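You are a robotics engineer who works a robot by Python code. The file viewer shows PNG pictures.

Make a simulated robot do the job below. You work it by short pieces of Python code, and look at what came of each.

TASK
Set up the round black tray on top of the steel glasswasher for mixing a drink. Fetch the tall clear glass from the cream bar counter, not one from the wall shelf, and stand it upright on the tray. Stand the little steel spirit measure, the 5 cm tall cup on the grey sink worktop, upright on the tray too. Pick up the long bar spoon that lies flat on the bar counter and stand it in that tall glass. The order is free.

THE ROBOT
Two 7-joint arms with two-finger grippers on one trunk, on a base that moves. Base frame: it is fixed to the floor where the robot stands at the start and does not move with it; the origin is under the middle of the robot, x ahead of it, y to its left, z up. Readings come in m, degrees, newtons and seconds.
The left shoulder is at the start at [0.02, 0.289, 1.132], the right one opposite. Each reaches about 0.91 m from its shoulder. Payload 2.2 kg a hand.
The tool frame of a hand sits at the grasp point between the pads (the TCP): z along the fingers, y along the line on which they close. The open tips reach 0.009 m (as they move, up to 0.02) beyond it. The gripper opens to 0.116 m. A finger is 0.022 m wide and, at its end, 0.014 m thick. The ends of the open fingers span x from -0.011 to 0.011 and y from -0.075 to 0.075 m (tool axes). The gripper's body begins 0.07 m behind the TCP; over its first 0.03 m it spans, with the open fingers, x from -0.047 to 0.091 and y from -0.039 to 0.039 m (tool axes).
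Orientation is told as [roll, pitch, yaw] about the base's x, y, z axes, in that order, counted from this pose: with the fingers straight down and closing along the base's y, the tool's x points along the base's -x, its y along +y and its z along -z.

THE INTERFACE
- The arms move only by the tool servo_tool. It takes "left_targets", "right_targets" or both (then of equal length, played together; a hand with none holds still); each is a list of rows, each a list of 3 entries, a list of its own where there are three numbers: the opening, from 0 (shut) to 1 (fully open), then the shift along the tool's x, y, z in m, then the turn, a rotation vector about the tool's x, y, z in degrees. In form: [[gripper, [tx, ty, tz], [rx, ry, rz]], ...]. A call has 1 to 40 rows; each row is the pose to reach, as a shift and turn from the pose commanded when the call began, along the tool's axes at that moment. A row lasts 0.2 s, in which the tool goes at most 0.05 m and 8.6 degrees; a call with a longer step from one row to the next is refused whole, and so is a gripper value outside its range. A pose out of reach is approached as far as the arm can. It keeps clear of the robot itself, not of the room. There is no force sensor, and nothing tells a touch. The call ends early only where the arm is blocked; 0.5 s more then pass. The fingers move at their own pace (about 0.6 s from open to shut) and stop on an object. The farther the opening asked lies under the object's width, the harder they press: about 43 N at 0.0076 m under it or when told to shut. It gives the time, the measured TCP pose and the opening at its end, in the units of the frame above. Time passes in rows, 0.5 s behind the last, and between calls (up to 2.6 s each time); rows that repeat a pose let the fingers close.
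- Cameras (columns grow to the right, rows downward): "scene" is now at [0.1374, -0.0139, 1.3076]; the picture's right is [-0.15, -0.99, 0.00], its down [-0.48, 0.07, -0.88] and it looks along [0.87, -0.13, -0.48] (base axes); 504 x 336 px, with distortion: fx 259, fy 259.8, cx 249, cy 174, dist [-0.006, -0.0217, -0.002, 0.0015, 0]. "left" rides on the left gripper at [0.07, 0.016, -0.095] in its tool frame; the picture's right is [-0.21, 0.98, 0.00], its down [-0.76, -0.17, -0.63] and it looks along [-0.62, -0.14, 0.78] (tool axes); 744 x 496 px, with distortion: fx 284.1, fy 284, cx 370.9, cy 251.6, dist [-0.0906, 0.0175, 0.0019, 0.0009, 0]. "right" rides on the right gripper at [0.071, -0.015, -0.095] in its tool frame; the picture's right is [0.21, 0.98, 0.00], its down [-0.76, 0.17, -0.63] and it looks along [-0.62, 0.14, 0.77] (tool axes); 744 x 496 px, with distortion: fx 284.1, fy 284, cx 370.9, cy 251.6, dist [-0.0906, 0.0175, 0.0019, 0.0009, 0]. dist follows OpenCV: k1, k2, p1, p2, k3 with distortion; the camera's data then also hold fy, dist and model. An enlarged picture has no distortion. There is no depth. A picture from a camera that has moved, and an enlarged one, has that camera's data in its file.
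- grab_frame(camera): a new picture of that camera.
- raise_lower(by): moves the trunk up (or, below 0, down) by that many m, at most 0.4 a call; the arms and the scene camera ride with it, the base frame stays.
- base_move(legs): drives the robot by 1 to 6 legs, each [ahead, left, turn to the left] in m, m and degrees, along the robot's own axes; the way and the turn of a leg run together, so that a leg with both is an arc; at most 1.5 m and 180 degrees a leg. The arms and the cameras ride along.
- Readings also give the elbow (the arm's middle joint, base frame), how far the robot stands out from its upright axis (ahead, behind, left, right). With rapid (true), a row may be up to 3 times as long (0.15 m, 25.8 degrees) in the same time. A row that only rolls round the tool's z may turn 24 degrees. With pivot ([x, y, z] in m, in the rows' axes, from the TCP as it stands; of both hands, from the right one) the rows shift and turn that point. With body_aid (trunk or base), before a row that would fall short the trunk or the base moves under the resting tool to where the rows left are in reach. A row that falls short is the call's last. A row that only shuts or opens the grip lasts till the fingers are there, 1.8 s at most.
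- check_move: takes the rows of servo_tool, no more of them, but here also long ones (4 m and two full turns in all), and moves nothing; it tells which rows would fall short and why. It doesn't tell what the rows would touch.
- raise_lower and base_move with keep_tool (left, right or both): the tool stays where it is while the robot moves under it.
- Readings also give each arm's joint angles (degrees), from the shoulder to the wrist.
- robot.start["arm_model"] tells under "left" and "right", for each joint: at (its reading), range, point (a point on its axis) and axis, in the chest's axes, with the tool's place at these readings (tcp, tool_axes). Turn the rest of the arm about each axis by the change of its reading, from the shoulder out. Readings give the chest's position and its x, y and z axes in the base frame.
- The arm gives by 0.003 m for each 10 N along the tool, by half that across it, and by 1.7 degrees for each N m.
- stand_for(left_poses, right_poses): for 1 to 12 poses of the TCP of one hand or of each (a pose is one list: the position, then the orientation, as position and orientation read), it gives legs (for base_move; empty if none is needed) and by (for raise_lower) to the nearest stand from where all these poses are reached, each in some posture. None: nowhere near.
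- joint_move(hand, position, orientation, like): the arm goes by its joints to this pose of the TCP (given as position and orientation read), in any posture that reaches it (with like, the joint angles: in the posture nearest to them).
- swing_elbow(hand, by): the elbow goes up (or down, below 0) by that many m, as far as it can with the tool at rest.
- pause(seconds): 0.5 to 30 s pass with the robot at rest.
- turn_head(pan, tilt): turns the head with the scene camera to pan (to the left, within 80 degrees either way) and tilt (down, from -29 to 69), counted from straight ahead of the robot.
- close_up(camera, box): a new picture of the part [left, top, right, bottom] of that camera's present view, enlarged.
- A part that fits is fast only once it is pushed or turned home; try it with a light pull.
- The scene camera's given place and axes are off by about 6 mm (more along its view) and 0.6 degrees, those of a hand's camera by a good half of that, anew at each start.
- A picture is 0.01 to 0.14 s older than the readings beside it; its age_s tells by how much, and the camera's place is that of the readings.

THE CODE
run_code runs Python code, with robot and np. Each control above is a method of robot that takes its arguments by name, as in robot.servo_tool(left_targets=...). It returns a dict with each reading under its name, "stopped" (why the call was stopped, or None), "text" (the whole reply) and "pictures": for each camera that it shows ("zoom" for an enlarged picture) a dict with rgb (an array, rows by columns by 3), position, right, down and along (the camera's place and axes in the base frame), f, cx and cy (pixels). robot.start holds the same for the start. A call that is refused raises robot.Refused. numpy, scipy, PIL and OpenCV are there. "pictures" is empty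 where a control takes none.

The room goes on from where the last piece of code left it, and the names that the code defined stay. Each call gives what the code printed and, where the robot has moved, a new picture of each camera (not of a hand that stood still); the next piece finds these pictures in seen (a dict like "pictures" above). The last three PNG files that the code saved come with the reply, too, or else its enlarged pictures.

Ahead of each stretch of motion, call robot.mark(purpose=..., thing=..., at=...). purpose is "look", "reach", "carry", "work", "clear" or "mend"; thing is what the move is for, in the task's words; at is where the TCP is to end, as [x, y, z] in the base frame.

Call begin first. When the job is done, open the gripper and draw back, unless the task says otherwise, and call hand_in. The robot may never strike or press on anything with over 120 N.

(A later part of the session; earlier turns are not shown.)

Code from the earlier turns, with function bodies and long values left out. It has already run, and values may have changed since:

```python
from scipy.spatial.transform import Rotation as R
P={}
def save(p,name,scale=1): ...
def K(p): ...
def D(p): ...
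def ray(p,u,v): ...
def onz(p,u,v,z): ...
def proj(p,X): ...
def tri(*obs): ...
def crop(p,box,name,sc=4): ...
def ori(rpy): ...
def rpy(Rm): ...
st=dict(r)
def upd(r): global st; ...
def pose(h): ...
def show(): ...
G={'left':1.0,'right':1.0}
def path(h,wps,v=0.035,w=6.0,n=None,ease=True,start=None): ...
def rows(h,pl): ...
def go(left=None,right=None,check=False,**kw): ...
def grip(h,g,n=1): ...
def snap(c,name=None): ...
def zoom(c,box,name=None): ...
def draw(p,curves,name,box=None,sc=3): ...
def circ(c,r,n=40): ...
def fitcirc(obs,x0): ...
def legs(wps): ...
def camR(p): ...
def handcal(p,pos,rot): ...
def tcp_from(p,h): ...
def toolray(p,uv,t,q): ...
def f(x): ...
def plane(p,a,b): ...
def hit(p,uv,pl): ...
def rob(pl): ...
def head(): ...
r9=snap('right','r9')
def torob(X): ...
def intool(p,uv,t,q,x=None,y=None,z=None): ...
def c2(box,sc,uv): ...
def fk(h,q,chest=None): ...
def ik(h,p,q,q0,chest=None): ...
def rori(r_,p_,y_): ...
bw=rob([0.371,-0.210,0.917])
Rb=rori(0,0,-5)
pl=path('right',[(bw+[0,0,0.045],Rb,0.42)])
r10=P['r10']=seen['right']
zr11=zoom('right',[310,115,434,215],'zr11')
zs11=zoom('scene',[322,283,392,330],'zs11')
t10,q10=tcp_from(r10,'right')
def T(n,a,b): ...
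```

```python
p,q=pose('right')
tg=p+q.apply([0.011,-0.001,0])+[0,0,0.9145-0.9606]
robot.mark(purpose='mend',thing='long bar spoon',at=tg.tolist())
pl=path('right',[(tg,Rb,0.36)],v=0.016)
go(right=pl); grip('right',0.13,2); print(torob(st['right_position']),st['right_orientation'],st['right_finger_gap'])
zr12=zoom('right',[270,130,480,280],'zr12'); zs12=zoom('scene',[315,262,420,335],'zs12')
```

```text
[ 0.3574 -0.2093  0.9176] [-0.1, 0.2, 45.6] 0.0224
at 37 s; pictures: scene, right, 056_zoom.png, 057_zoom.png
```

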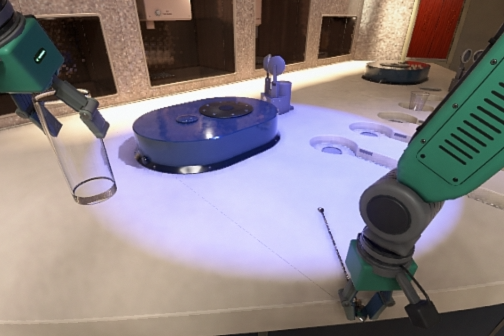

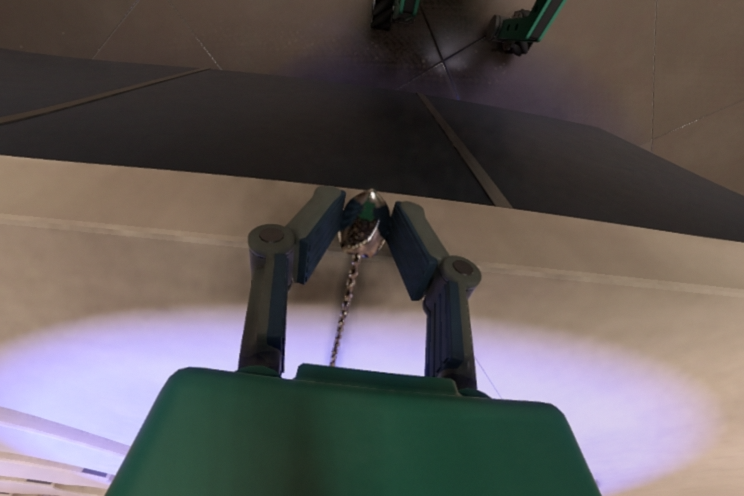

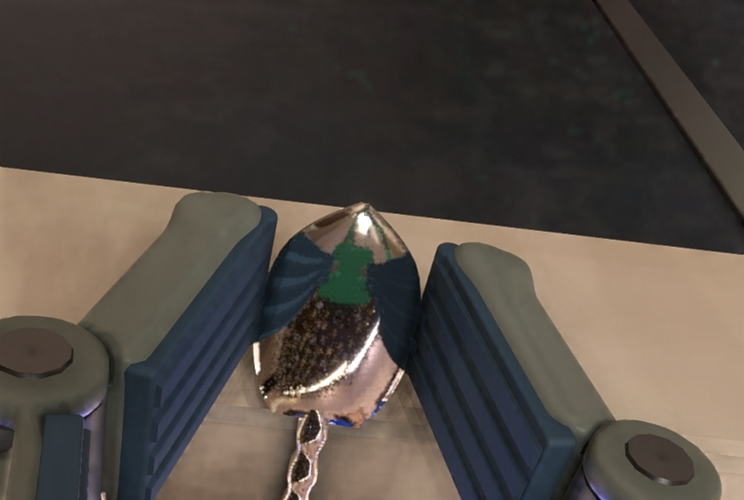

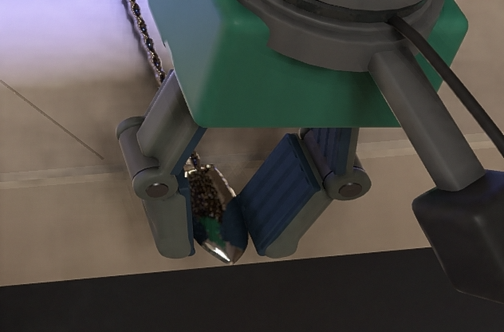

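```python
r12=P['r12']=seen['right']; t12,q12=tcp_from(r12,'right'); print(torob(t12))
zs13=zoom('scene',[335,290,395,330],'zs13'); save(zs13,'a',2)
def T2(n,a,b,A,B,t,q):
    X,e=tri((A,*a),(B,*b)); print(n,torob(X),np.round(e[0],4),'tool',q.inv().apply(X-t)); return X
T2('tip',(233,264),(362,205),zs12,zr12,t12,q12); T2('padR near',(260,254),(276,212),zs12,zr12,t12,q12); T2('padL near',(194,253),(440,246),zs12,zr12,t12,q12); T2('neck',(199,166),(313,412),zs12,zr12,t12,q12)
print('tip by two hand views',T2('tip',(393,86),(362,205),zr11,zr12,t12,q12)); T2('neck',(327,378),(313,412),zr11,zr12,t12,q12); T2('seam',(573,463),(476,331),zr11,r12,t12,q12)
```

```text
[ 0.3593 -0.2101  0.9181]
tip [ 0.3502 -0.2103  0.8984] 0.005 tool [ 0.0089 -0.0009  0.0197]
padR near [ 0.3535 -0.2222  0.8974] 0.005 tool [ 0.0047 -0.0125  0.0208]
padL near [ 0.3559 -0.1983  0.8972] 0.005 tool [0.0043 0.0115 0.0209]
neck [ 0.3903 -0.2146  0.8956] 0.0048 tool [-0.0314 -0.0018  0.0223]
tip [ 0.3418 -0.2117  0.9043] 0.0005 tool [ 0.0172 -0.003   0.0138]
tip by two hand views [ 0.91   -0.5878  0.9043]
neck [ 0.375  -0.2148  0.907 ] 0.0008 tool [-0.0161 -0.0034  0.011 ]
seam [ 0.3367 -0.1968  0.9804] 0.0069 tool [ 0.0239  0.0112 -0.0623]
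at 37 s; pictures: a.png
```

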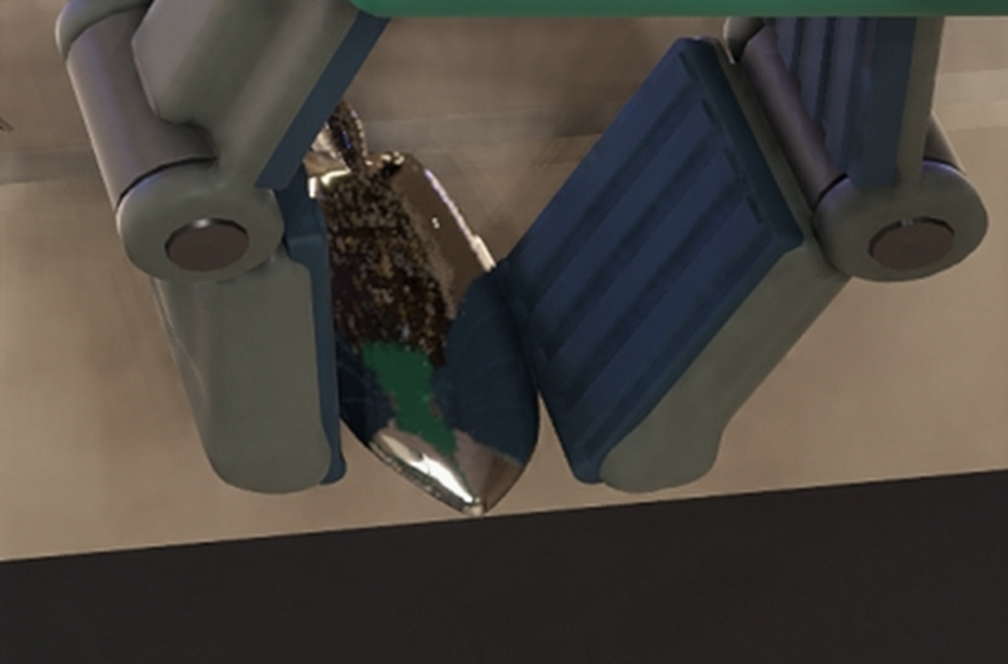

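```python
p,q=pose('right')
robot.mark(purpose='mend',thing='long bar spoon',at=(p+[0,0,-0.005]).tolist())
rws=[[0.30,[0,0,0],[0,0,0]],[0.30,[-0.001,0,0.002],[0,0,0]],[0.30,[-0.003,0,0.0055],[0,0,0]],[0.30,[-0.003,0,0.0055],[0,0,0]],[0.13,[-0.003,0,0.0055],[0,0,0]]]
upd(robot.servo_tool(right_targets=rws)); G['right']=0.13
print(torob(st['right_position']),st['right_orientation'],st['right_finger_gap'])
zs14=zoom('scene',[335,290,395,330],'zs14'); save(zs14,'a',2)
```

```text
[ 0.3634 -0.2115  0.9125] [-0.4, 0.5, 45.6] 0.0191
at 40 s; pictures: scene, right, a.png
```

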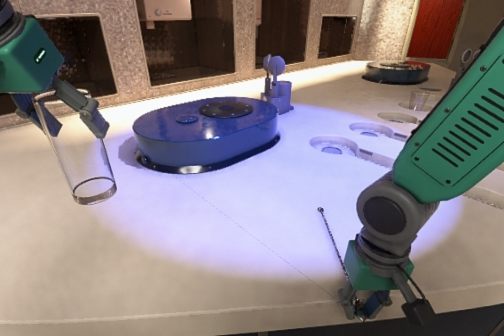

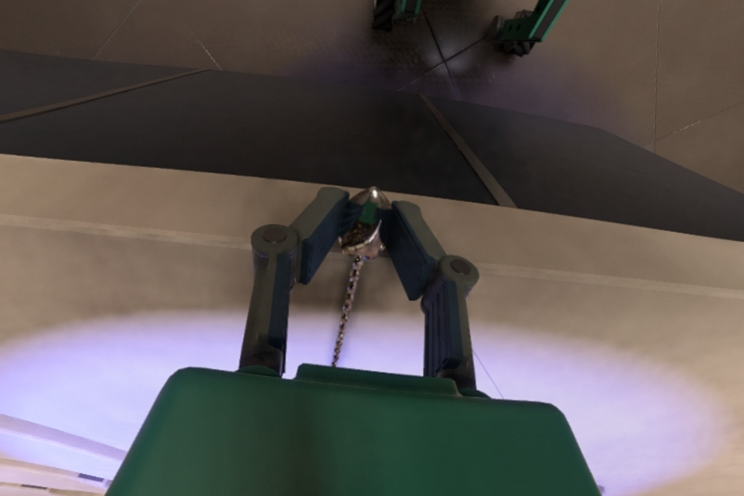

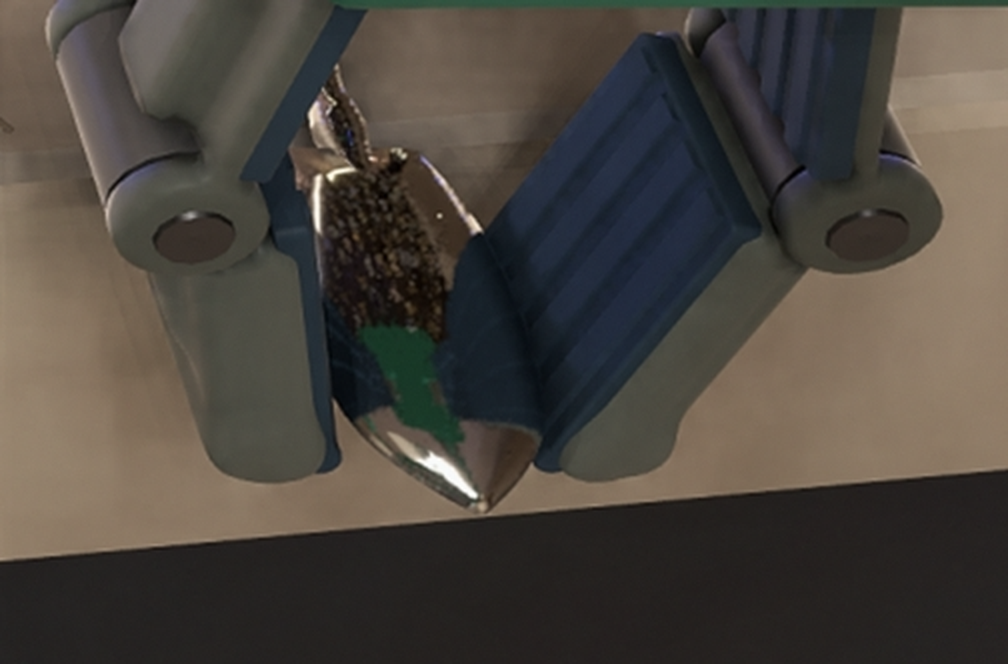

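```python
p,q=pose('right'); g=0.13
wp=[(p+[0,0,0.014],q,g),(rob([0.42,-0.175,0.927]),rori(0,0,-28),g),(rob([0.495,-0.12,0.927]),rori(0,0,-85),g),(rob([0.513,-0.10,0.925]),rori(0,0,-135),g)]
pl=path('right',wp[:1],v=0.007,n=2,ease=False)+path('right',wp[1:],v=0.025,w=6.5,start=(wp[0][0],wp[0][1]))
print(len(pl)); c=go(right=pl,check=True)
if 'every row' in c['text']:
    robot.mark(purpose='mend',thing='long bar spoon',at=wp[-1][0].tolist())
    go(right=pl); show(); print(torob(st['right_position']))
```

```text
25
every row is in reach
time_s 45.0
left_position [0.6772, -0.2259, 1.1971]
left_orientation [-0.2, -29.9, 40.1]
left_finger_gap 0.0591
left_joint angles [170.1, 23.1, 31.9, 114.8, -46.1, -46.0, 40.2]
left_elbow [0.2777, -0.3705, 1.4642]
right_position [0.9322, -0.3838, 0.926]
right_orientation [0.0, 0.4, -84.4]
right_finger_gap 0.0191
right_joint angles [137.6, -16.0, 14.0, 94.0, 3.4, -40.7, 153.2]
right_elbow [0.8475, -0.6184, 1.3669]
robot x, y, heading [0.529, -0.7162, 50.4]
stands out [0.573, 0.312, 0.495, 0.358]
chest position [0.5321, -0.7118, 1.1307]
trunk travel left (down, up) [-0.275, 0.215]
head pan, tilt [-4.9, 30.0]
[ 0.5131 -0.0988  0.926 ]
at 45 s; pictures: scene, right
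```

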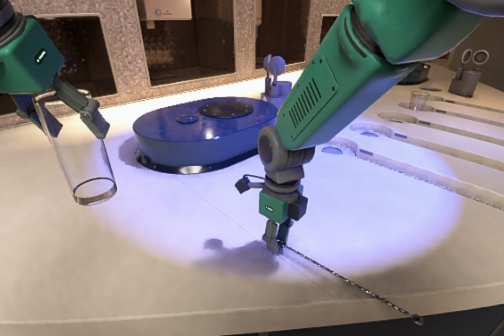

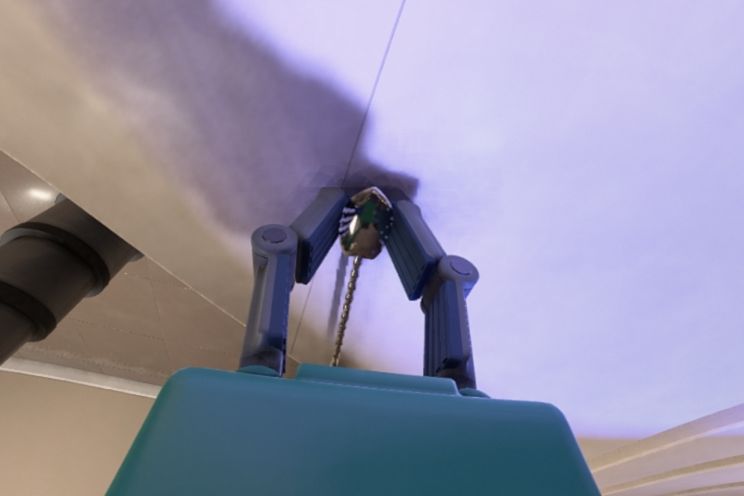

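```python
p,q=pose('right')
robot.mark(purpose='mend',thing='long bar spoon',at=(p+[0,0,-0.006]).tolist())
e_=[[0,0,0.006],[0,1.8,0]]
upd(robot.servo_tool(right_targets=[[0.13,[0,0,0.003],[0,0.9,0]],[0.13]+e_,[0.13]+e_,[0.2]+e_,[0.27]+e_,[0.36]+e_,[0.36]+e_])); G['right']=0.36
print(torob(st['right_position']),st['right_finger_gap'])
robot.mark(purpose='mend',thing='long bar spoon',at=(p+[0,0,0.144]).tolist())
upd(robot.raise_lower(by=0.15)); show()
```

```text
[ 0.5145 -0.0998  0.9211] 0.0399
time_s 49.0
left_position [0.6777, -0.2274, 1.3466]
left_orientation [-0.3, -29.7, 40.1]
left_finger_gap 0.0591
left_joint angles [170.1, 23.2, 32.1, 114.7, -46.1, -46.2, 40.3]
left_elbow [0.2755, -0.3703, 1.6135]
right_position [0.9328, -0.3814, 1.0702]
right_orientation [-0.3, 2.2, -84.4]
right_finger_gap 0.0404
right_joint angles [137.5, -15.1, 14.4, 95.4, 3.6, -37.9, 152.6]
right_elbow [0.8501, -0.6217, 1.5154]
robot x, y, heading [0.529, -0.7162, 50.4]
stands out [0.571, 0.312, 0.496, 0.357]
chest position [0.5329, -0.7125, 1.279]
trunk travel left (down, up) [-0.425, 0.065]
head pan, tilt [-4.9, 30.0]
at 49 s; pictures: scene, right, left
```

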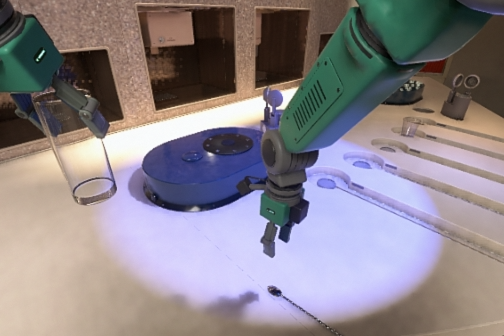

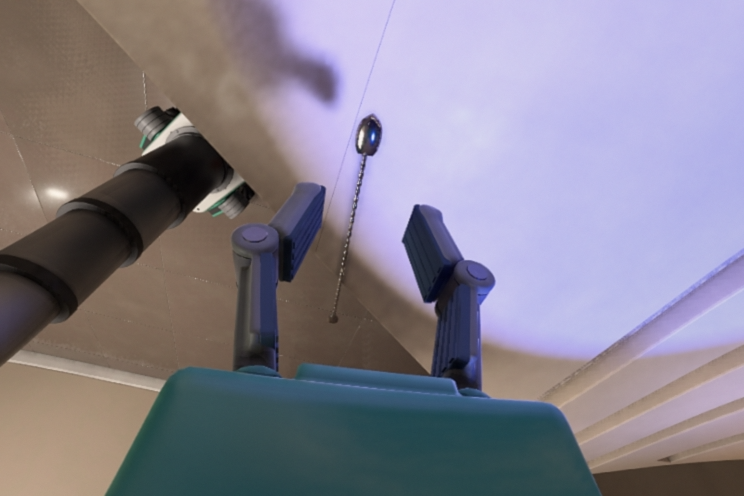

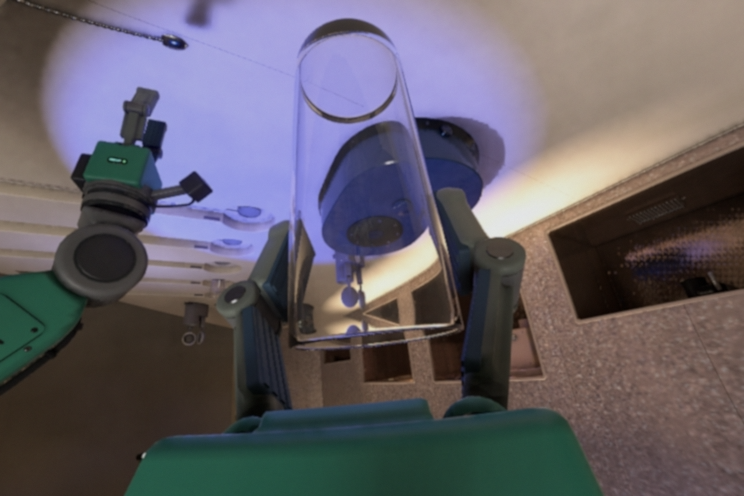

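```python
r15=P['r15']=seen['right']; l15=P['l15']=seen['left']
robot.mark(purpose='mend',thing='long bar spoon',at=rob([0.345,-0.27,0.91]).tolist())
upd(robot.turn_head(pan=-25,tilt=50))
zr15=zoom('right',[190,100,535,335],'zr15')
for n,uv,z in [('tip',(372,114),0.905),('neck',(365,155),0.905),('edge x',(341,276),0.9025),('knob',(333,319),0.9015)]: print(n,torob(onz(r15,*uv,z)))
print([torob(onz(r15,*uv,0.9)) for uv in [(78,0),(178,111),(428,372)]])
print(torob(tri((r15,372,114),(l15,188,46))[0]),torob(tri((r15,365,155),(l15,163,39))[0]))
```

```text
tip [ 0.5256 -0.0835  0.905 ]
neck [ 0.5009 -0.1106  0.905 ]
edge x [ 0.3929 -0.2221  0.9025]
knob [ 0.3339 -0.2835  0.9015]
[array([0.3847, 0.1099, 0.9   ]), array([0.3825, 0.0149, 0.9   ]), array([ 0.3861, -0.4923,  0.9   ])]
[ 0.5248 -0.0834  0.9143] [ 0.5004 -0.1108  0.9089]
at 50 s; pictures: scene, 070_zoom.png
```

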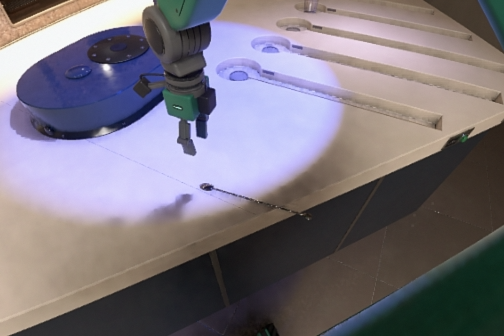

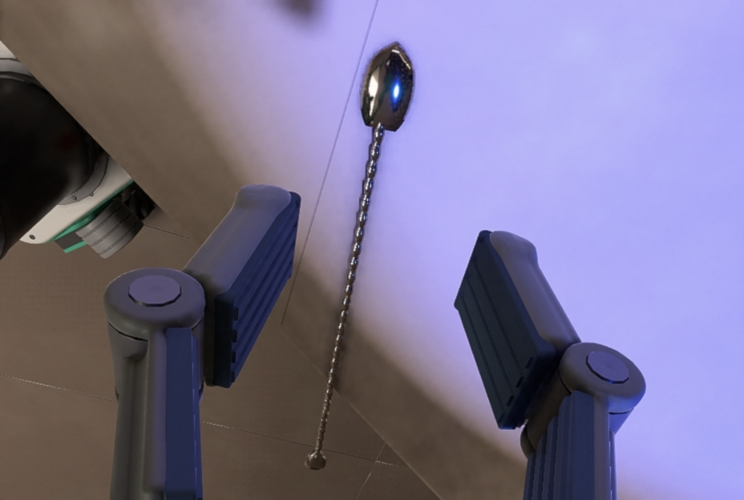

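```python
kn=rob([0.3339,-0.2835,0.9020]); tp=rob([0.5256,-0.0835,0.906]); us=(tp-kn)/np.linalg.norm(tp-kn)
pin=kn+0.031*us; Rk=rori(0,-65,46.2)
tcp=pin-Rk.apply([0,-0.001,0.016]); pre=tcp+[0,0,0.04]; print(torob(pin),torob(tcp))
wp=[(rob([0.46,-0.17,1.06]),rori(0,-10,-50),0.3),(rob([0.36,-0.255,1.0]),rori(0,-52,32),0.24),(pre,Rk,0.24)]
pl=path('right',wp,w=7.8)
def steps(h,pl):
    p,q=pose(h); a=[];b=[]
    for P_,Q_,_ in pl: a.append(np.linalg.norm(P_-p)); b.append(np.degrees((q.inv()*Q_).magnitude())); p,q=P_,Q_
    print(len(pl),'rows, max',round(max(a),4),round(max(b),2))
steps('right',pl)
c=go(right=pl+[(tcp,Rk,0.24)],check=True)
if 'every row' in c['text']:
    robot.mark(purpose='mend',thing='long bar spoon',at=tcp.tolist())
    go(right=pl); show(); print(torob(st['right_position']))
```

```text
[ 0.3553 -0.2611  0.9024] [ 0.3446 -0.2709  0.9092]
28 rows, max 0.0214 7.45
right hand would fall short: row 20, 21, 22, 23, 24, 25, 26, 27, 28, 29 (row 20: joint 4 at its end (1 is at the shoulder); short by 0.01 m and 5.0 degrees; another posture of the arm reaches the last pose; with body_aid the robot looks for a place from which the rows are in reach)
at 50 s; pictures: scene
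```

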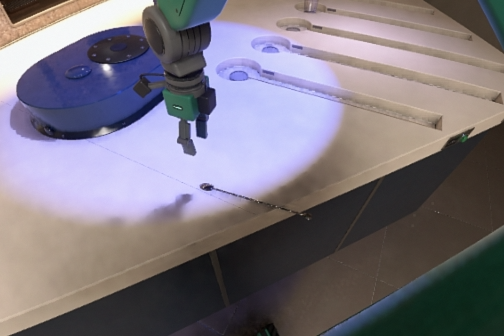

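```python
def arc(pin,tp,Rk,th,lift=0.004):
    ax=Rk.apply([0,1,0]); Q=R.from_rotvec(ax*np.radians(th))
    return tp+Q.apply(pin-tp)+[0,0,lift]-(Q*Rk).apply([0,-0.001,0.016]),Q*Rk
print([ (torob(arc(pin,tp,Rk,th)[0]),rpy(arc(pin,tp,Rk,th)[1])) for th in (30,60,80)])
wp=[(rob([0.47,-0.17,1.03]),rori(0,-10,-50),0.3),(rob([0.395,-0.245,0.972]),rori(0,-48,25),0.24),(pre,Rk,0.24)]
pl=path('right',wp,w=7.8); steps('right',pl)
c=go(right=pl+[(tcp,Rk,0.24)]+[(*arc(pin,tp,Rk,th),0) for th in (10,20,30,40,50,60,70,80)],check=True)
qq=np.array(st['right_joint angles'])
for x in pl[::3]+[(tcp,Rk,0)]+[(*arc(pin,tp,Rk,th),0) for th in (15,30,45,60,75,90)]:
    qq,e=ik('right',x[0],x[1],qq); print(qq.round(0),round(e,2),torob(fk('right',qq)[2][3]))
```

```text
[(array([ 0.3699, -0.2445,  1.043 ]), array([  0. , -35. ,  96.6])), (array([ 0.4367, -0.1749,  1.1372]), array([-0. , -5. , 96.6])), (array([ 0.4958, -0.1132,  1.1671]), array([ 0. , 15. , 96.6]))]
28 rows, max 0.0176 7.46
right hand would fall short: row 26, 27, 28, 29, 30, 31, 32, 33, 34 (row 26: joint 3, 5 at its end (1 is at the shoulder); short by 0.019 m and 9.0 degrees; another posture of the arm reaches the last pose; with body_aid the robot looks for a place from which the rows are in reach)
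[137. -15.  14.  95.   3. -38. 151.] 0.0 [ 0.2839 -0.1877  1.5132]
[136. -13.  16.  97.  -6. -37. 137.] 0.0 [ 0.2882 -0.2013  1.5139]
[136. -11.  17. 101. -17. -35. 123.] 0.0 [ 0.2904 -0.2137  1.5156]
[136.  -9.  18. 106. -27. -31. 110.] 0.0 [ 0.2906 -0.2231  1.5182]
[138. -10.  16. 113. -38. -22. 100.] 0.0 [ 0.2828 -0.2152  1.5245]
[141. -23.   7. 126.  -1.   8.  51.] 0.01 [ 0.2554 -0.1435  1.5199]
[136. -23.   3. 136.  -8.  36.  37.] 0.0 [ 0.2782 -0.146   1.497 ]
[124. -21.  -8. 141. -18.  65.  22.] 0.0 [ 0.3221 -0.1606  1.4427]
[108. -13. -20. 140. -36.  93.   3.] 0.0 [ 0.3708 -0.22    1.3604]
[ 96.  -7. -27. 134. -52. 110.  -9.] 0.0 [ 0.3854 -0.2626  1.2896]
[ 90.  -5. -25. 128. -49. 109.  -9.] 0.0 [ 0.385  -0.2703  1.2541]
[109. -18. -30. 142. -50.  94.   3.] 0.0 [ 0.3625 -0.1936  1.3687]
[136. -23. -21. 144. -61.  62.  20.] 0.0 [ 0.2795 -0.1576  1.5027]
[154. -23.  -7. 134. -93.  37.  60.] 0.0 [ 0.1966 -0.1507  1.5694]
[ 157.  -23.    1.  117. -142.   40.  115.] 0.0 [ 0.1823 -0.1463  1.5756]
[ 149.  -23.    5.   94. -164.   60.  140.] 1.25 [ 0.222  -0.1445  1.5491]
[ 132.  -23.   -1.   64. -164.   87.  146.] 7.29 [ 0.2932 -0.1478  1.479 ]
at 50 s; pictures: scene
```

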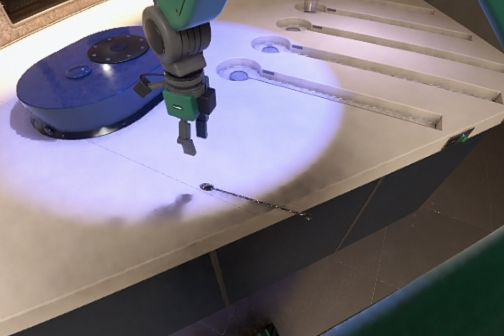

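```python
for dx,dy in [(-0.12,0),(-0.18,0),(-0.18,-0.08),(-0.15,0.08)]:
    ch=(np.array(st['chest position'])+R.from_euler('z',head(),degrees=True).apply([dx,dy,0]),np.array(st['chest axes']).T)
    print(dx,dy); qq=np.array(st['right_joint angles'])
    for i,x in enumerate(pl[6:]+[(tcp,Rk,0)]+[(*arc(pin,tp,Rk,th),0) for th in range(5,70,5)]):
        qq,e=ik('right',x[0],x[1],qq,ch)
        if i%4==2: print(qq.round(0),round(e,2))
```

```text
-0.12 0
[123.  -9.  15.  74. -20. -48. 103.] 0.0
[126.  -6.  16.  86. -32. -37.  85.] 0.0
[131. -18.   1. 106. -44.   2.  82.] 0.0
[126. -23. -11. 119. -28.  40.  42.] 0.0
[112. -15. -21. 122. -39.  76.  19.] 0.0
[ 97.  -6. -24. 113. -48.  93.   7.] 0.0
[119. -22. -30. 124. -57.  74.  26.] 0.0
[139. -23. -17. 116. -93.  44.  63.] 0.0
[ 141.  -23.   -9.   91. -145.   51.  120.] 0.0
-0.18 0
[113. -10.  12.  53. -16. -58.  97.] 0.0
[118.  -7.  14.  69. -27. -45.  77.] 0.0
[126. -10.   5.  93. -41.  -9.  71.] 0.0
[122. -23. -14. 107. -37.  34.  53.] 0.0
[111. -16. -23. 111. -41.  70.  27.] 0.0
[ 98.  -7. -25. 103. -48.  87.  15.] 0.0
[117. -21. -31. 113. -60.  70.  35.] 0.0
[133. -23. -22. 103. -98.  47.  73.] 0.0
[ 131.  -23.  -16.   75. -144.   59.  122.] 0.0
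-0.18 -0.08
[108. -18.  11.  41. -13. -65. 101.] 0.0
[116. -16.  14.  61. -22. -49.  79.] 0.0
[125. -19.   8.  88. -35. -14.  73.] 0.0
[125. -23.  -2. 105. -20.  24.  38.] 0.0
[115. -17. -11. 112. -33.  61.  20.] 0.0
[101. -10. -15. 106. -43.  79.  10.] 0.0
[124. -21. -16. 114. -55.  56.  32.] 0.0
[ 137.  -23.   -8.  101. -105.   36.   84.] 0.0
[ 131.  -23.   -4.   69. -156.   58.  138.] 0.0
-0.15 0.08
[120.  -1.  12.  70. -21. -50.  96.] 0.0
[123.   2.  13.  83. -34. -38.  77.] 0.0
[128.  -5.  -1. 102. -47.  -0.  72.] 0.0
[122. -14. -19. 113. -41.  42.  46.] 0.0
[111.  -3. -27. 113. -50.  74.  21.] 0.0
[ 98.   6. -27. 103. -59.  89.  11.] 0.0
[116. -10. -36. 114. -67.  73.  28.] 0.0
[129. -23. -35. 108. -92.  59.  61.] 0.0
[ 133.  -23.  -25.   85. -135.   59.  106.] 0.0
at 50 s; pictures: none, as the robot has not moved
```

```python
robot.mark(purpose='mend',thing='long bar spoon',at=tcp.tolist())
upd(robot.base_move(legs=[[-0.14,0,0]])); show()
pl=path('right',wp,w=7.8); steps('right',pl)
c=go(right=pl+[(tcp,Rk,0.24)]+[(*arc(pin,tp,Rk,th),0) for th in (10,20,30,40,50,60,70)],check=True)
```

```text
time_s 52.2
left_position [0.5859, -0.3352, 1.3473]
left_orientation [-0.4, -29.7, 40.3]
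left_finger_gap 0.0591
left_joint angles [170.1, 23.2, 32.1, 114.7, -46.1, -46.3, 40.2]
left_elbow [0.1855, -0.4788, 1.6117]
right_position [0.8432, -0.4898, 1.0689]
right_orientation [0.0, 2.2, -84.1]
right_finger_gap 0.0402
right_joint angles [137.6, -15.4, 14.3, 95.4, 3.6, -37.8, 152.7]
right_elbow [0.7595, -0.7281, 1.5175]
robot x, y, heading [0.4399, -0.8255, 50.5]
stands out [0.572, 0.302, 0.496, 0.357]
chest position [0.4422, -0.8194, 1.2797]
trunk travel left (down, up) [-0.424, 0.066]
head pan, tilt [-25.1, 49.9]
28 rows, max 0.0176 7.45
right hand would fall short: row 28, 29, 30, 31, 32, 33, 34, 35, 36 (row 28: joint 3, 5 at its end (1 is at the shoulder); short by 0.007 m and 316.0 degrees; another posture of the arm reaches the last pose; with body_aid the robot looks for a place from which the rows are in reach)
at 52 s; pictures: scene, right, left
```

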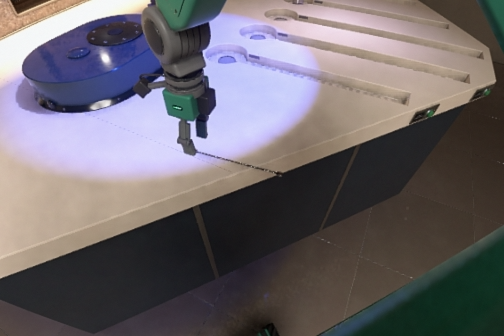

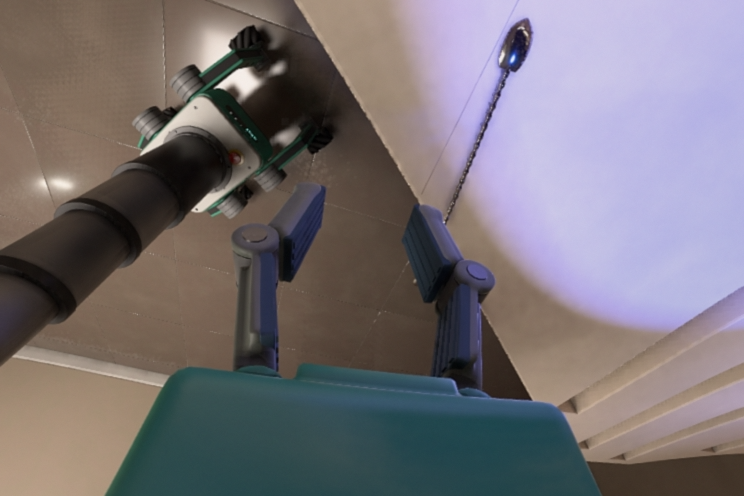

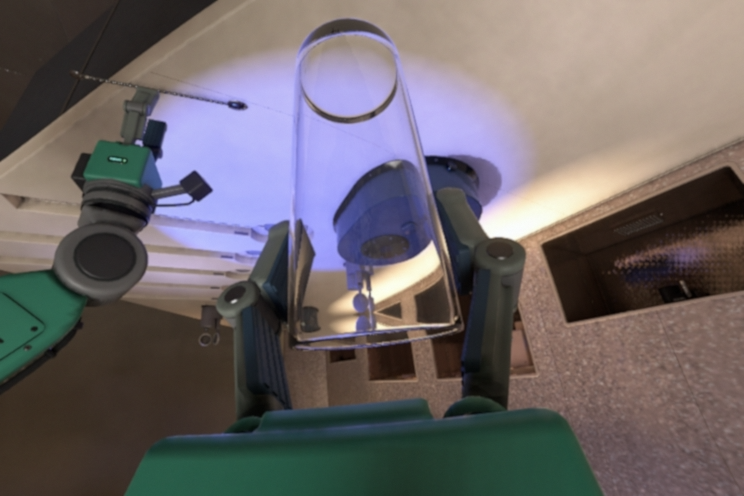

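```python
r16=P['r16']=seen['right']; l16=P['l16']=seen['left']; s16=P['s16']=seen['scene']
print('knob',kn,tri((l16,77,73),(r15,333,319)),onz(l16,77,73,0.902),'tip',tp,onz(r16,527,18,0.906),onz(l16,248,107,0.906))
print(torob(kn))
yk=rpy(Rk)[2]
def trial(phi,mid):
    Rk_=ori([0,-phi,yk]); tcp_=pin-Rk_.apply([0,-0.001,0.016]); pre_=tcp_+[0,0,0.04]
    wp_=[(rob(a),rori(*b),0.24) for a,b in mid]+[(pre_,Rk_,0.24)]
    pl_=path('right',wp_,w=7.8)
    full=pl_+[(tcp_,Rk_,0.24)]+[(*arc(pin,tp,Rk_,th),0) for th in (10,20,30,40,50,60)]
    print(phi,mid,len(pl_),end=' ')
    if len(full)>40: full=full[1::2]
    go(right=full,check=True); return pl_
for phi in (65,55,45):
    trial(phi,[((0.50,-0.17,1.06),(0,0,-45)),((0.49,-0.25,1.01),(0,-15,40))])
    trial(phi,[((0.50,-0.17,1.06),(0,-10,-45))])
```

```text
knob [ 0.9604 -0.6396  0.902 ] (array([ 0.9626, -0.6453,  0.9009]), [0.0035481047403504323, 0.0035481047403501573]) [ 0.9657 -0.6479  0.902 ] tip [ 0.9285 -0.3644  0.906 ] [ 0.9259 -0.3675  0.906 ] [ 0.9335 -0.3687  0.906 ]
[ 0.4745 -0.2834  0.902 ]
65 [((0.5, -0.17, 1.06), (0, 0, -45)), ((0.49, -0.25, 1.01), (0, -15, 40))] 31 every row is in reach
65 [((0.5, -0.17, 1.06), (0, -10, -45))] 27 every row is in reach
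55 [((0.5, -0.17, 1.06), (0, 0, -45)), ((0.49, -0.25, 1.01), (0, -15, 40))] 30 every row is in reach
55 [((0.5, -0.17, 1.06), (0, -10, -45))] 27 every row is in reach
45 [((0.5, -0.17, 1.06), (0, 0, -45)), ((0.49, -0.25, 1.01), (0, -15, 40))] 29 right hand would fall short: row 28, 29 (row 28: joint 7 at its end (1 is at the shoulder); short by 0.003 m and 44.0 degrees; another posture of the arm reaches the last pose; with body_aid the robot looks for a place from which the rows are in reach)
45 [((0.5, -0.17, 1.06), (0, -10, -45))] 26 right hand would fall short: row 26 (row 26: joint 7 at its end (1 is at the shoulder); short by 0.002 m and 41.0 degrees; another posture of the arm reaches the last pose; with body_aid the robot looks for a place from which the rows are in reach)
at 52 s; pictures: scene
```

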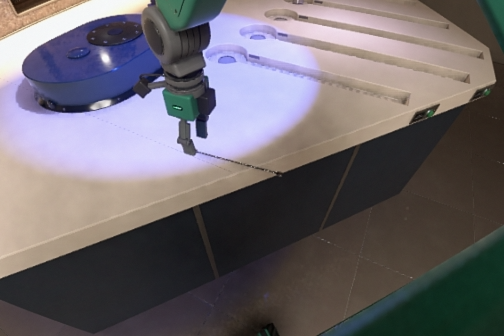

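```python
pl=trial(65,[((0.50,-0.17,1.06),(0,0,-45)),((0.49,-0.25,1.01),(0,-15,40))]); steps('right',pl)
robot.mark(purpose='mend',thing='long bar spoon',at=tcp.tolist())
go(right=pl); show(); print(pre)
zr17=zoom('right',[260,60,500,300],'zr17'); zs17=zoom('scene',[230,125,335,195],'zs17')
```

```text
65 [((0.5, -0.17, 1.06), (0, 0, -45)), ((0.49, -0.25, 1.01), (0, -15, 40))] 31 every row is in reach
31 rows, max 0.011 7.74
time_s 59.9
left_position [0.5885, -0.337, 1.3473]
left_orientation [-0.1, -29.7, 40.3]
left_finger_gap 0.0591
left_joint angles [170.0, 23.3, 32.0, 114.7, -46.2, -46.2, 40.1]
left_elbow [0.1856, -0.4807, 1.6122]
right_position [0.9543, -0.6232, 0.949]
right_orientation [0.6, -64.8, 96.3]
right_finger_gap 0.026
right_joint angles [46.1, 70.2, 99.3, 116.2, -165.2, -5.0, 48.4]
right_elbow [1.0029, -1.1197, 1.1783]
robot x, y, heading [0.4399, -0.8255, 50.5]
stands out [0.517, 0.302, 0.492, 0.696]
chest position [0.4435, -0.8244, 1.2804]
trunk travel left (down, up) [-0.424, 0.066]
head pan, tilt [-25.1, 49.9]
[ 0.9575 -0.6234  0.9492]
at 60 s; pictures: scene, right, 088_zoom.png, 089_zoom.png
```

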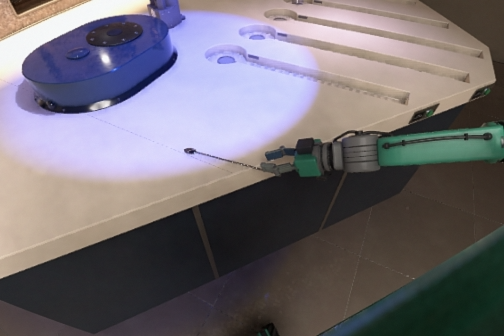

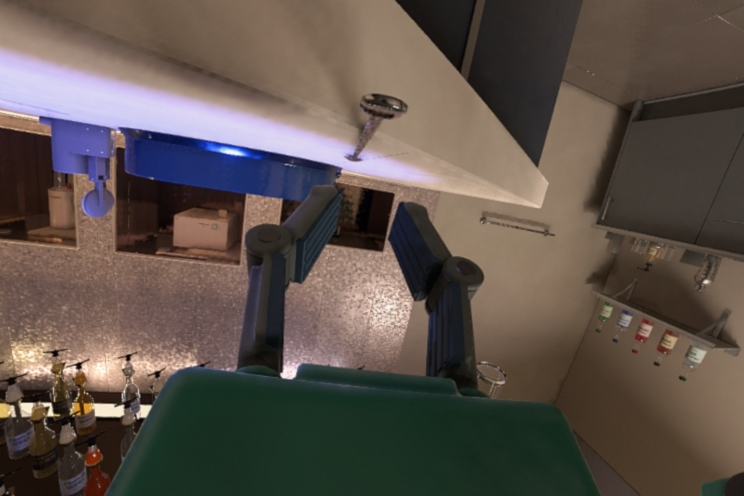

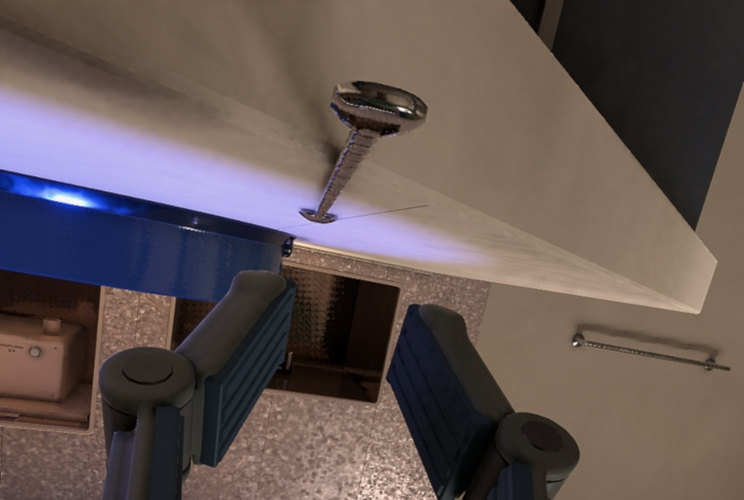

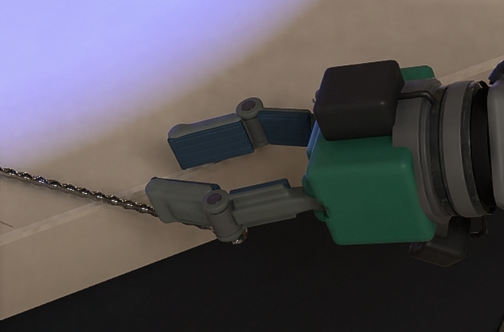

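```python
r17=P['r17']=seen['right']; t17,q17=tcp_from(r17,'right'); print(t17,rpy(q17),zr17['f'],zr17['position'])
l17=snap('left','l17'); zl17=zoom('left',[0,20,165,130],'zl17'); save(zl17,'a')
for o in [(r15,333,319),(l16,77,73),(zs17,238,237)]:
    X,e=tri((zr17,378,108),o); print(X,e,q17.inv().apply(X-t17))
X=onz(zr17,378,108,0.902); print('z902',X,q17.inv().apply(X-t17))
a,b=ray(zr17,331,101)[1],ray(zr17,427,113)[1]; ang=np.arccos(a@b); print('range by width',0.0173/ang); o,d=ray(zr17,378,108); X=o+d*0.0173/ang; print(X,q17.inv().apply(X-t17))
o,d=ray(zr17,319,216); X=o+d*np.linalg.norm(tp-0.02*us-o); print('bowl',X,tp-0.02*us,q17.inv().apply(X-t17))
T2('padR near',(181,166),(296,285),zs17,zr17,t17,q17)
```

```text
[ 0.955  -0.6235  0.9501] [  0.5992 -64.8815  96.1298] 560.6 [ 0.9833 -0.7371  0.9261]
[ 0.9619 -0.6401  0.9008] [0.0013907339036444016, 0.001390733903644351] [ 0.0519 -0.0051  0.0053]
[ 0.9649 -0.6475  0.9028] [3.3746923237912713e-05, 3.374692323783803e-05] [ 0.0534 -0.0072 -0.0025]
[ 0.9653 -0.6464  0.9031] [0.0008736366351068661, 0.0008736366351070656] [ 0.0527 -0.0077 -0.0018]
z902 [ 0.9642 -0.6445  0.902 ] [ 0.0529 -0.0069  0.0005]
range by width 0.1136909185306467
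[ 0.9611 -0.6292  0.898 ] [ 0.0499 -0.0056  0.0163]
bowl [ 0.934  -0.3842  0.9006] [ 0.9308 -0.3843  0.9057] [-0.0571 -0.0072  0.2384]
padR near [ 0.5053 -0.2706  0.9345] 0.0032 tool [ 0.0081 -0.0169  0.0192]
at 60 s; pictures: a.png
```

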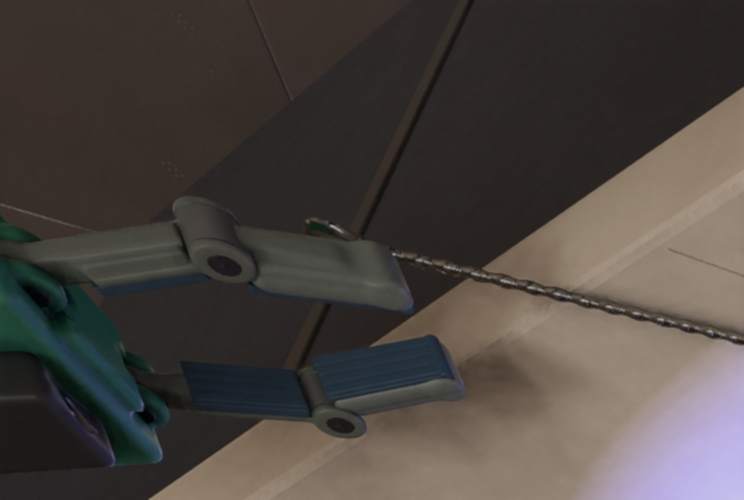

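```python
p,q=pose('right'); tg=p+q.apply([0.0386,-0.0052,0.014])
robot.mark(purpose='mend',thing='long bar spoon',at=tg.tolist())
pl=path('right',[(p+q.apply([0.012,-0.004,0.004]),q,0.24),(tg,q,0.24)],v=0.013)
c=go(right=pl,check=True)
if 'every row' in c['text']:
    go(right=pl); print(tg); show()
    zr18=zoom('right',[280,130,466,290],'zr18'); zl18=zoom('left',[20,30,144,113],'zl18'); zs18=zoom('scene',[245,148,311,192],'zs18')
```

```text
every row is in reach
[ 0.9597 -0.6263  0.9081]
time_s 61.5
left_position [0.5886, -0.3369, 1.3473]
left_orientation [-0.1, -29.7, 40.3]
left_finger_gap 0.0591
left_joint angles [170.0, 23.3, 32.0, 114.7, -46.2, -46.2, 40.1]
left_elbow [0.1856, -0.4807, 1.6122]
right_position [0.9602, -0.6258, 0.9098]
right_orientation [0.7, -64.8, 96.2]
right_finger_gap 0.026
right_joint angles [37.5, 67.2, 105.0, 110.5, -165.1, -1.5, 44.1]
right_elbow [0.9952, -1.115, 1.1518]
robot x, y, heading [0.4399, -0.8255, 50.5]
stands out [0.518, 0.302, 0.492, 0.689]
chest position [0.4436, -0.8244, 1.2804]
trunk travel left (down, up) [-0.424, 0.066]
head pan, tilt [-25.1, 49.9]
at 61 s; pictures: scene, right, 095_zoom.png, 096_zoom.png, 097_zoom.png
```

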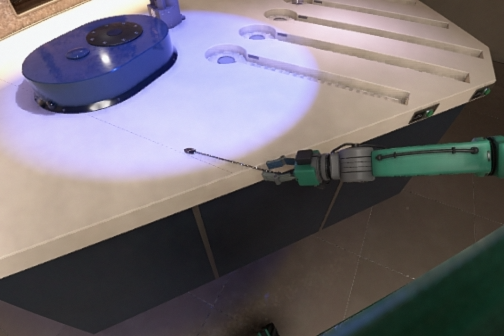

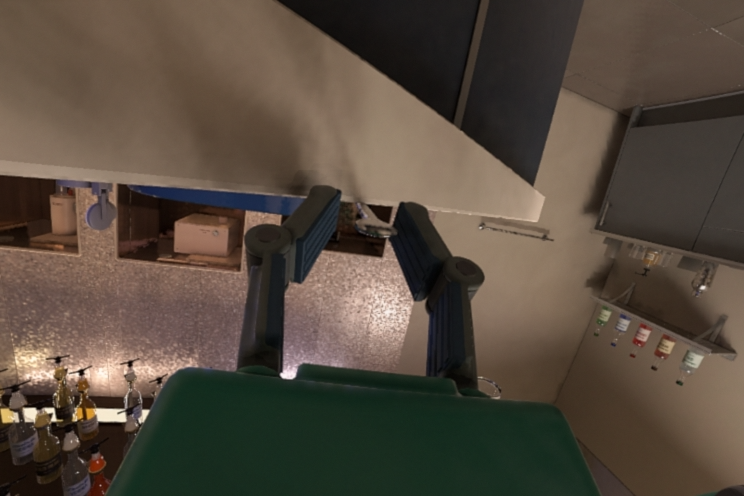

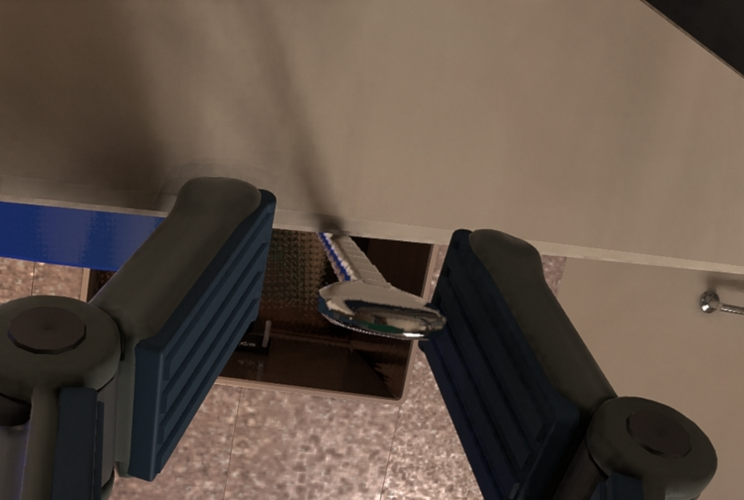

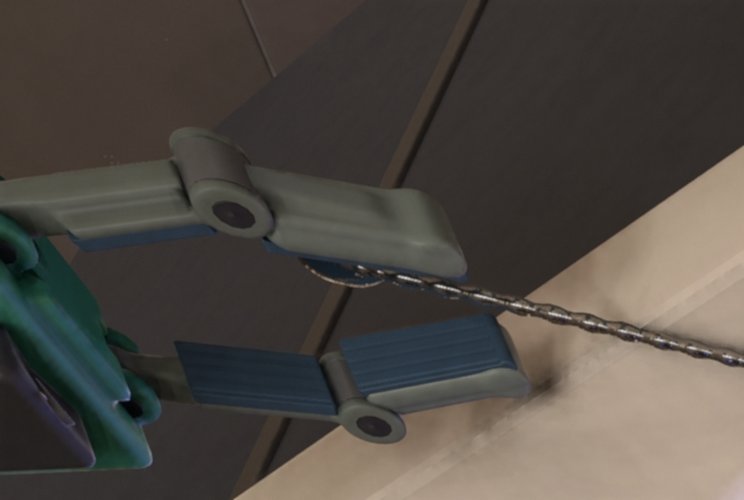

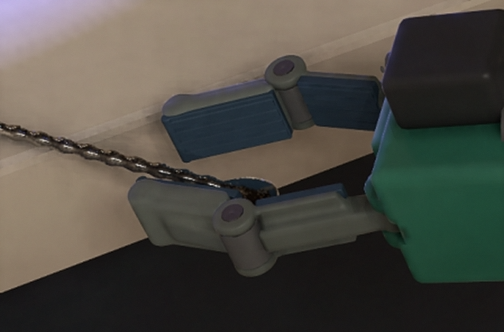

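```python
robot.mark(purpose='mend',thing='long bar spoon',at=list(st['right_position']))
grip('right',0.0,2); print(st['right_position'],st['right_finger_gap'])
zr19=zoom('right',[280,130,466,290],'zr19'); zl19=zoom('left',[20,30,144,113],'zl19'); zs19=zoom('scene',[245,148,311,192],'zs19')
```

```text
[0.9608, -0.6253, 0.9091] 0.0029
at 63 s; pictures: scene, right, 100_zoom.png, 101_zoom.png, 102_zoom.png
```

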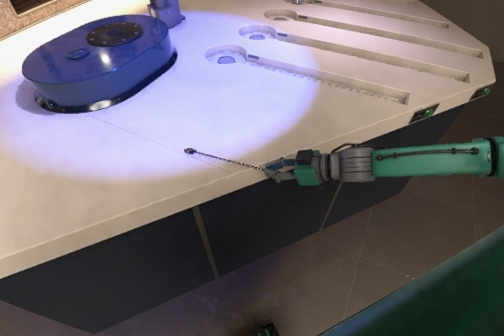

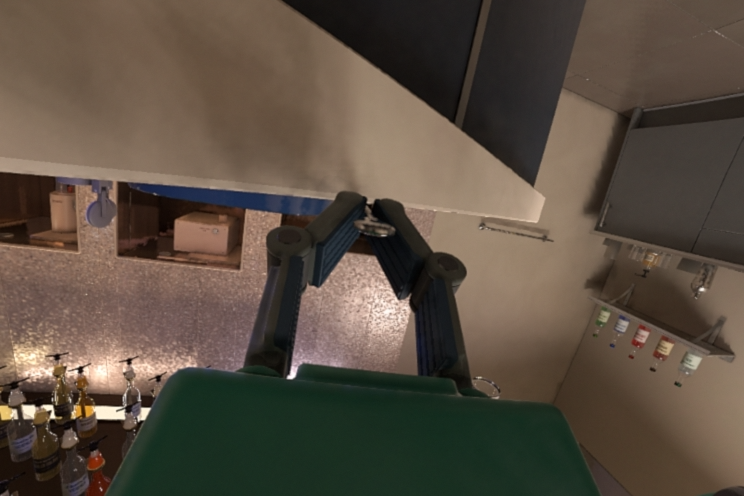

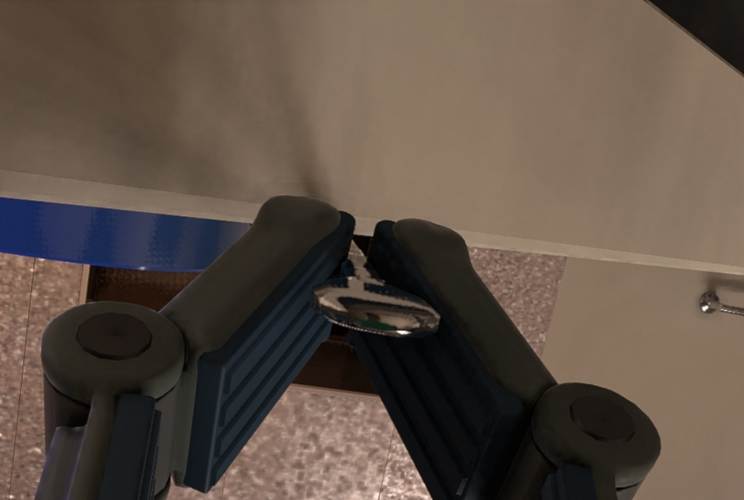

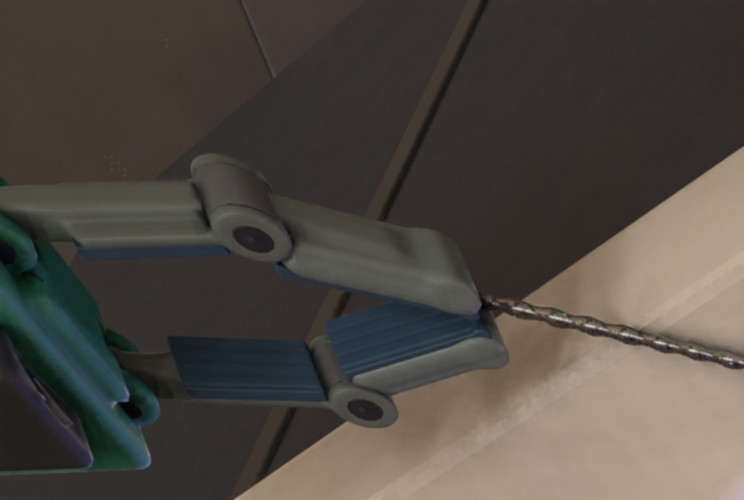

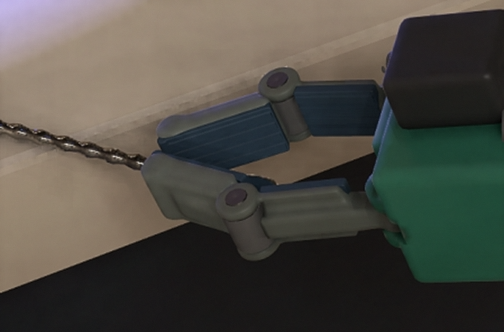

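```python
p,q=pose('right')
PINT=np.array([0.001,-0.0014,0.016])
pin=p+q.apply(PINT); SPT=q.inv().apply(tp-p)   # spoon tip in the tool frame
print(SPT,np.linalg.norm(SPT-PINT))
def by_tip(tipw,Q): return tipw-Q.apply(SPT),Q
def lift_wps(yaw_end,th_end,tip_end):
    out=[]
    for s in np.linspace(0.125,1,8):
        Q=ori([0,-65+th_end*s,rpy(q)[2]+(yaw_end+head()-rpy(q)[2])*s**2])
        tw=tp+(rob(tip_end)-tp)*np.array([s**1.5,s**1.5,0])+[0,0,0.006*min(1,s*4)+(tip_end[2]-0.912)*s**2]
        out.append((*by_tip(tw,Q),0))
    return out
w=lift_wps(15,80,(0.60,-0.17,0.94))
for x in w: print(torob(x[0]),rpy(x[1]))
pl=path('right',w,v=0.02,w=5); steps('right',pl); c=go(right=pl,check=True)
```

```text
[-0.1079  0.0011  0.2397] 0.2488130281567446
[ 0.4853 -0.2744  0.9586] [ -0.     -55.      96.6063]
[ 0.4841 -0.2679  1.007 ] [  0.    -45.     95.125]
[ 0.4846 -0.2559  1.0504] [  0.     -35.      92.6562]
[ 0.4883 -0.2395  1.0907] [  0.  -25.   89.2]
[ 0.4969 -0.2208  1.1266] [  0.     -15.      84.7562]
[ 0.5114 -0.2026  1.1572] [-0.    -5.    79.325]
[ 0.5325 -0.1883  1.1816] [-0.      5.     72.9062]
[ 0.5596 -0.182   1.1995] [ 0.  15.  65.5]
21 rows, max 0.0196 4.87
every row is in reach
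at 63 s; pictures: scene
```

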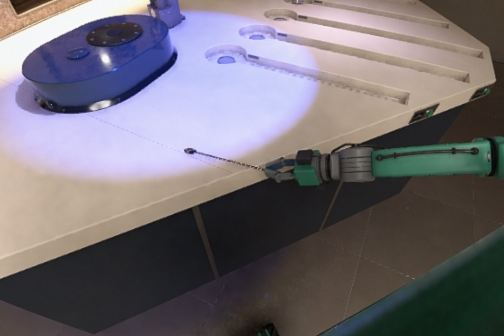

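```python
robot.mark(purpose='carry',thing='long bar spoon',at=w[-1][0].tolist())
go(right=pl); show()
```

```text
time_s 68.0
left_position [0.5859, -0.3353, 1.3486]
left_orientation [-0.3, -29.8, 40.3]
left_finger_gap 0.0591
left_joint angles [170.3, 23.3, 32.0, 115.0, -46.2, -46.0, 40.4]
left_elbow [0.1827, -0.4785, 1.6124]
right_position [0.9384, -0.5109, 1.1986]
right_orientation [-0.1, 15.0, 65.1]
right_finger_gap 0.0029
right_joint angles [112.3, 20.7, 70.9, 70.0, -59.3, -100.3, 31.2]
right_elbow [0.9637, -0.803, 1.4051]
robot x, y, heading [0.4399, -0.8255, 50.5]
stands out [0.674, 0.302, 0.495, 0.471]
chest position [0.4441, -0.8207, 1.2797]
trunk travel left (down, up) [-0.424, 0.066]
head pan, tilt [-25.1, 49.9]
at 68 s; pictures: scene, right
```

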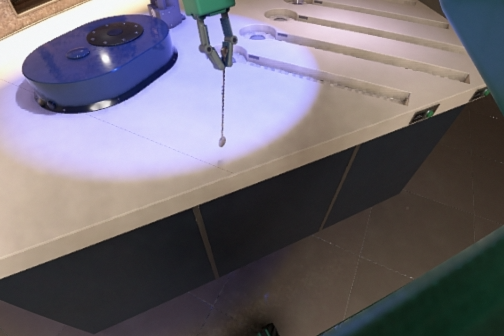

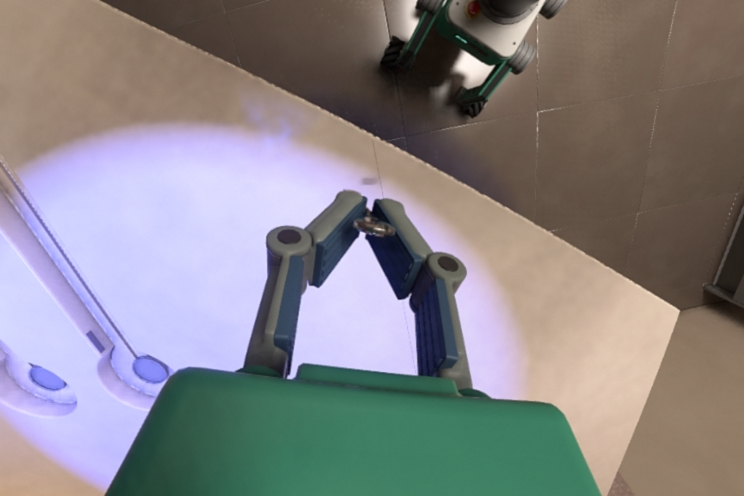

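```python
r20=P['r20']=seen['right']; s20=P['s20']=seen['scene']
zr20=zoom('right',[280,130,466,290],'zr20')
for uv in [(565,80),(630,112),(622,107),(743,85)]: print(uv,onz(r17,*uv,0.0))
print([onz(r20,*uv,0) for uv in [(680,311),(705,287),(743,305)]])
crop(r17,(560,60,744,400),'b',3); save(zr20,'a')
t20,q20=tcp_from(r20,'right'); print(proj(s20,t20+q20.apply(SPT)),proj(s20,t20+q20.apply(PINT)))
```

```text
(565, 80) [-0.5267  0.9429  0.    ]
(630, 112) [-1.2261  0.9782  0.    ]
(622, 107) [-1.1119  0.9618  0.    ]
(743, 85) [-1.138   0.3587  0.    ]
[array([-0.9391,  0.9876,  0.    ]), array([-1.0735,  0.8272,  0.    ]), array([-1.4328,  1.0756,  0.    ])]
[[219.437 147.644]] [[223.9223  66.2215]]
at 68 s; pictures: b.png, a.png
```

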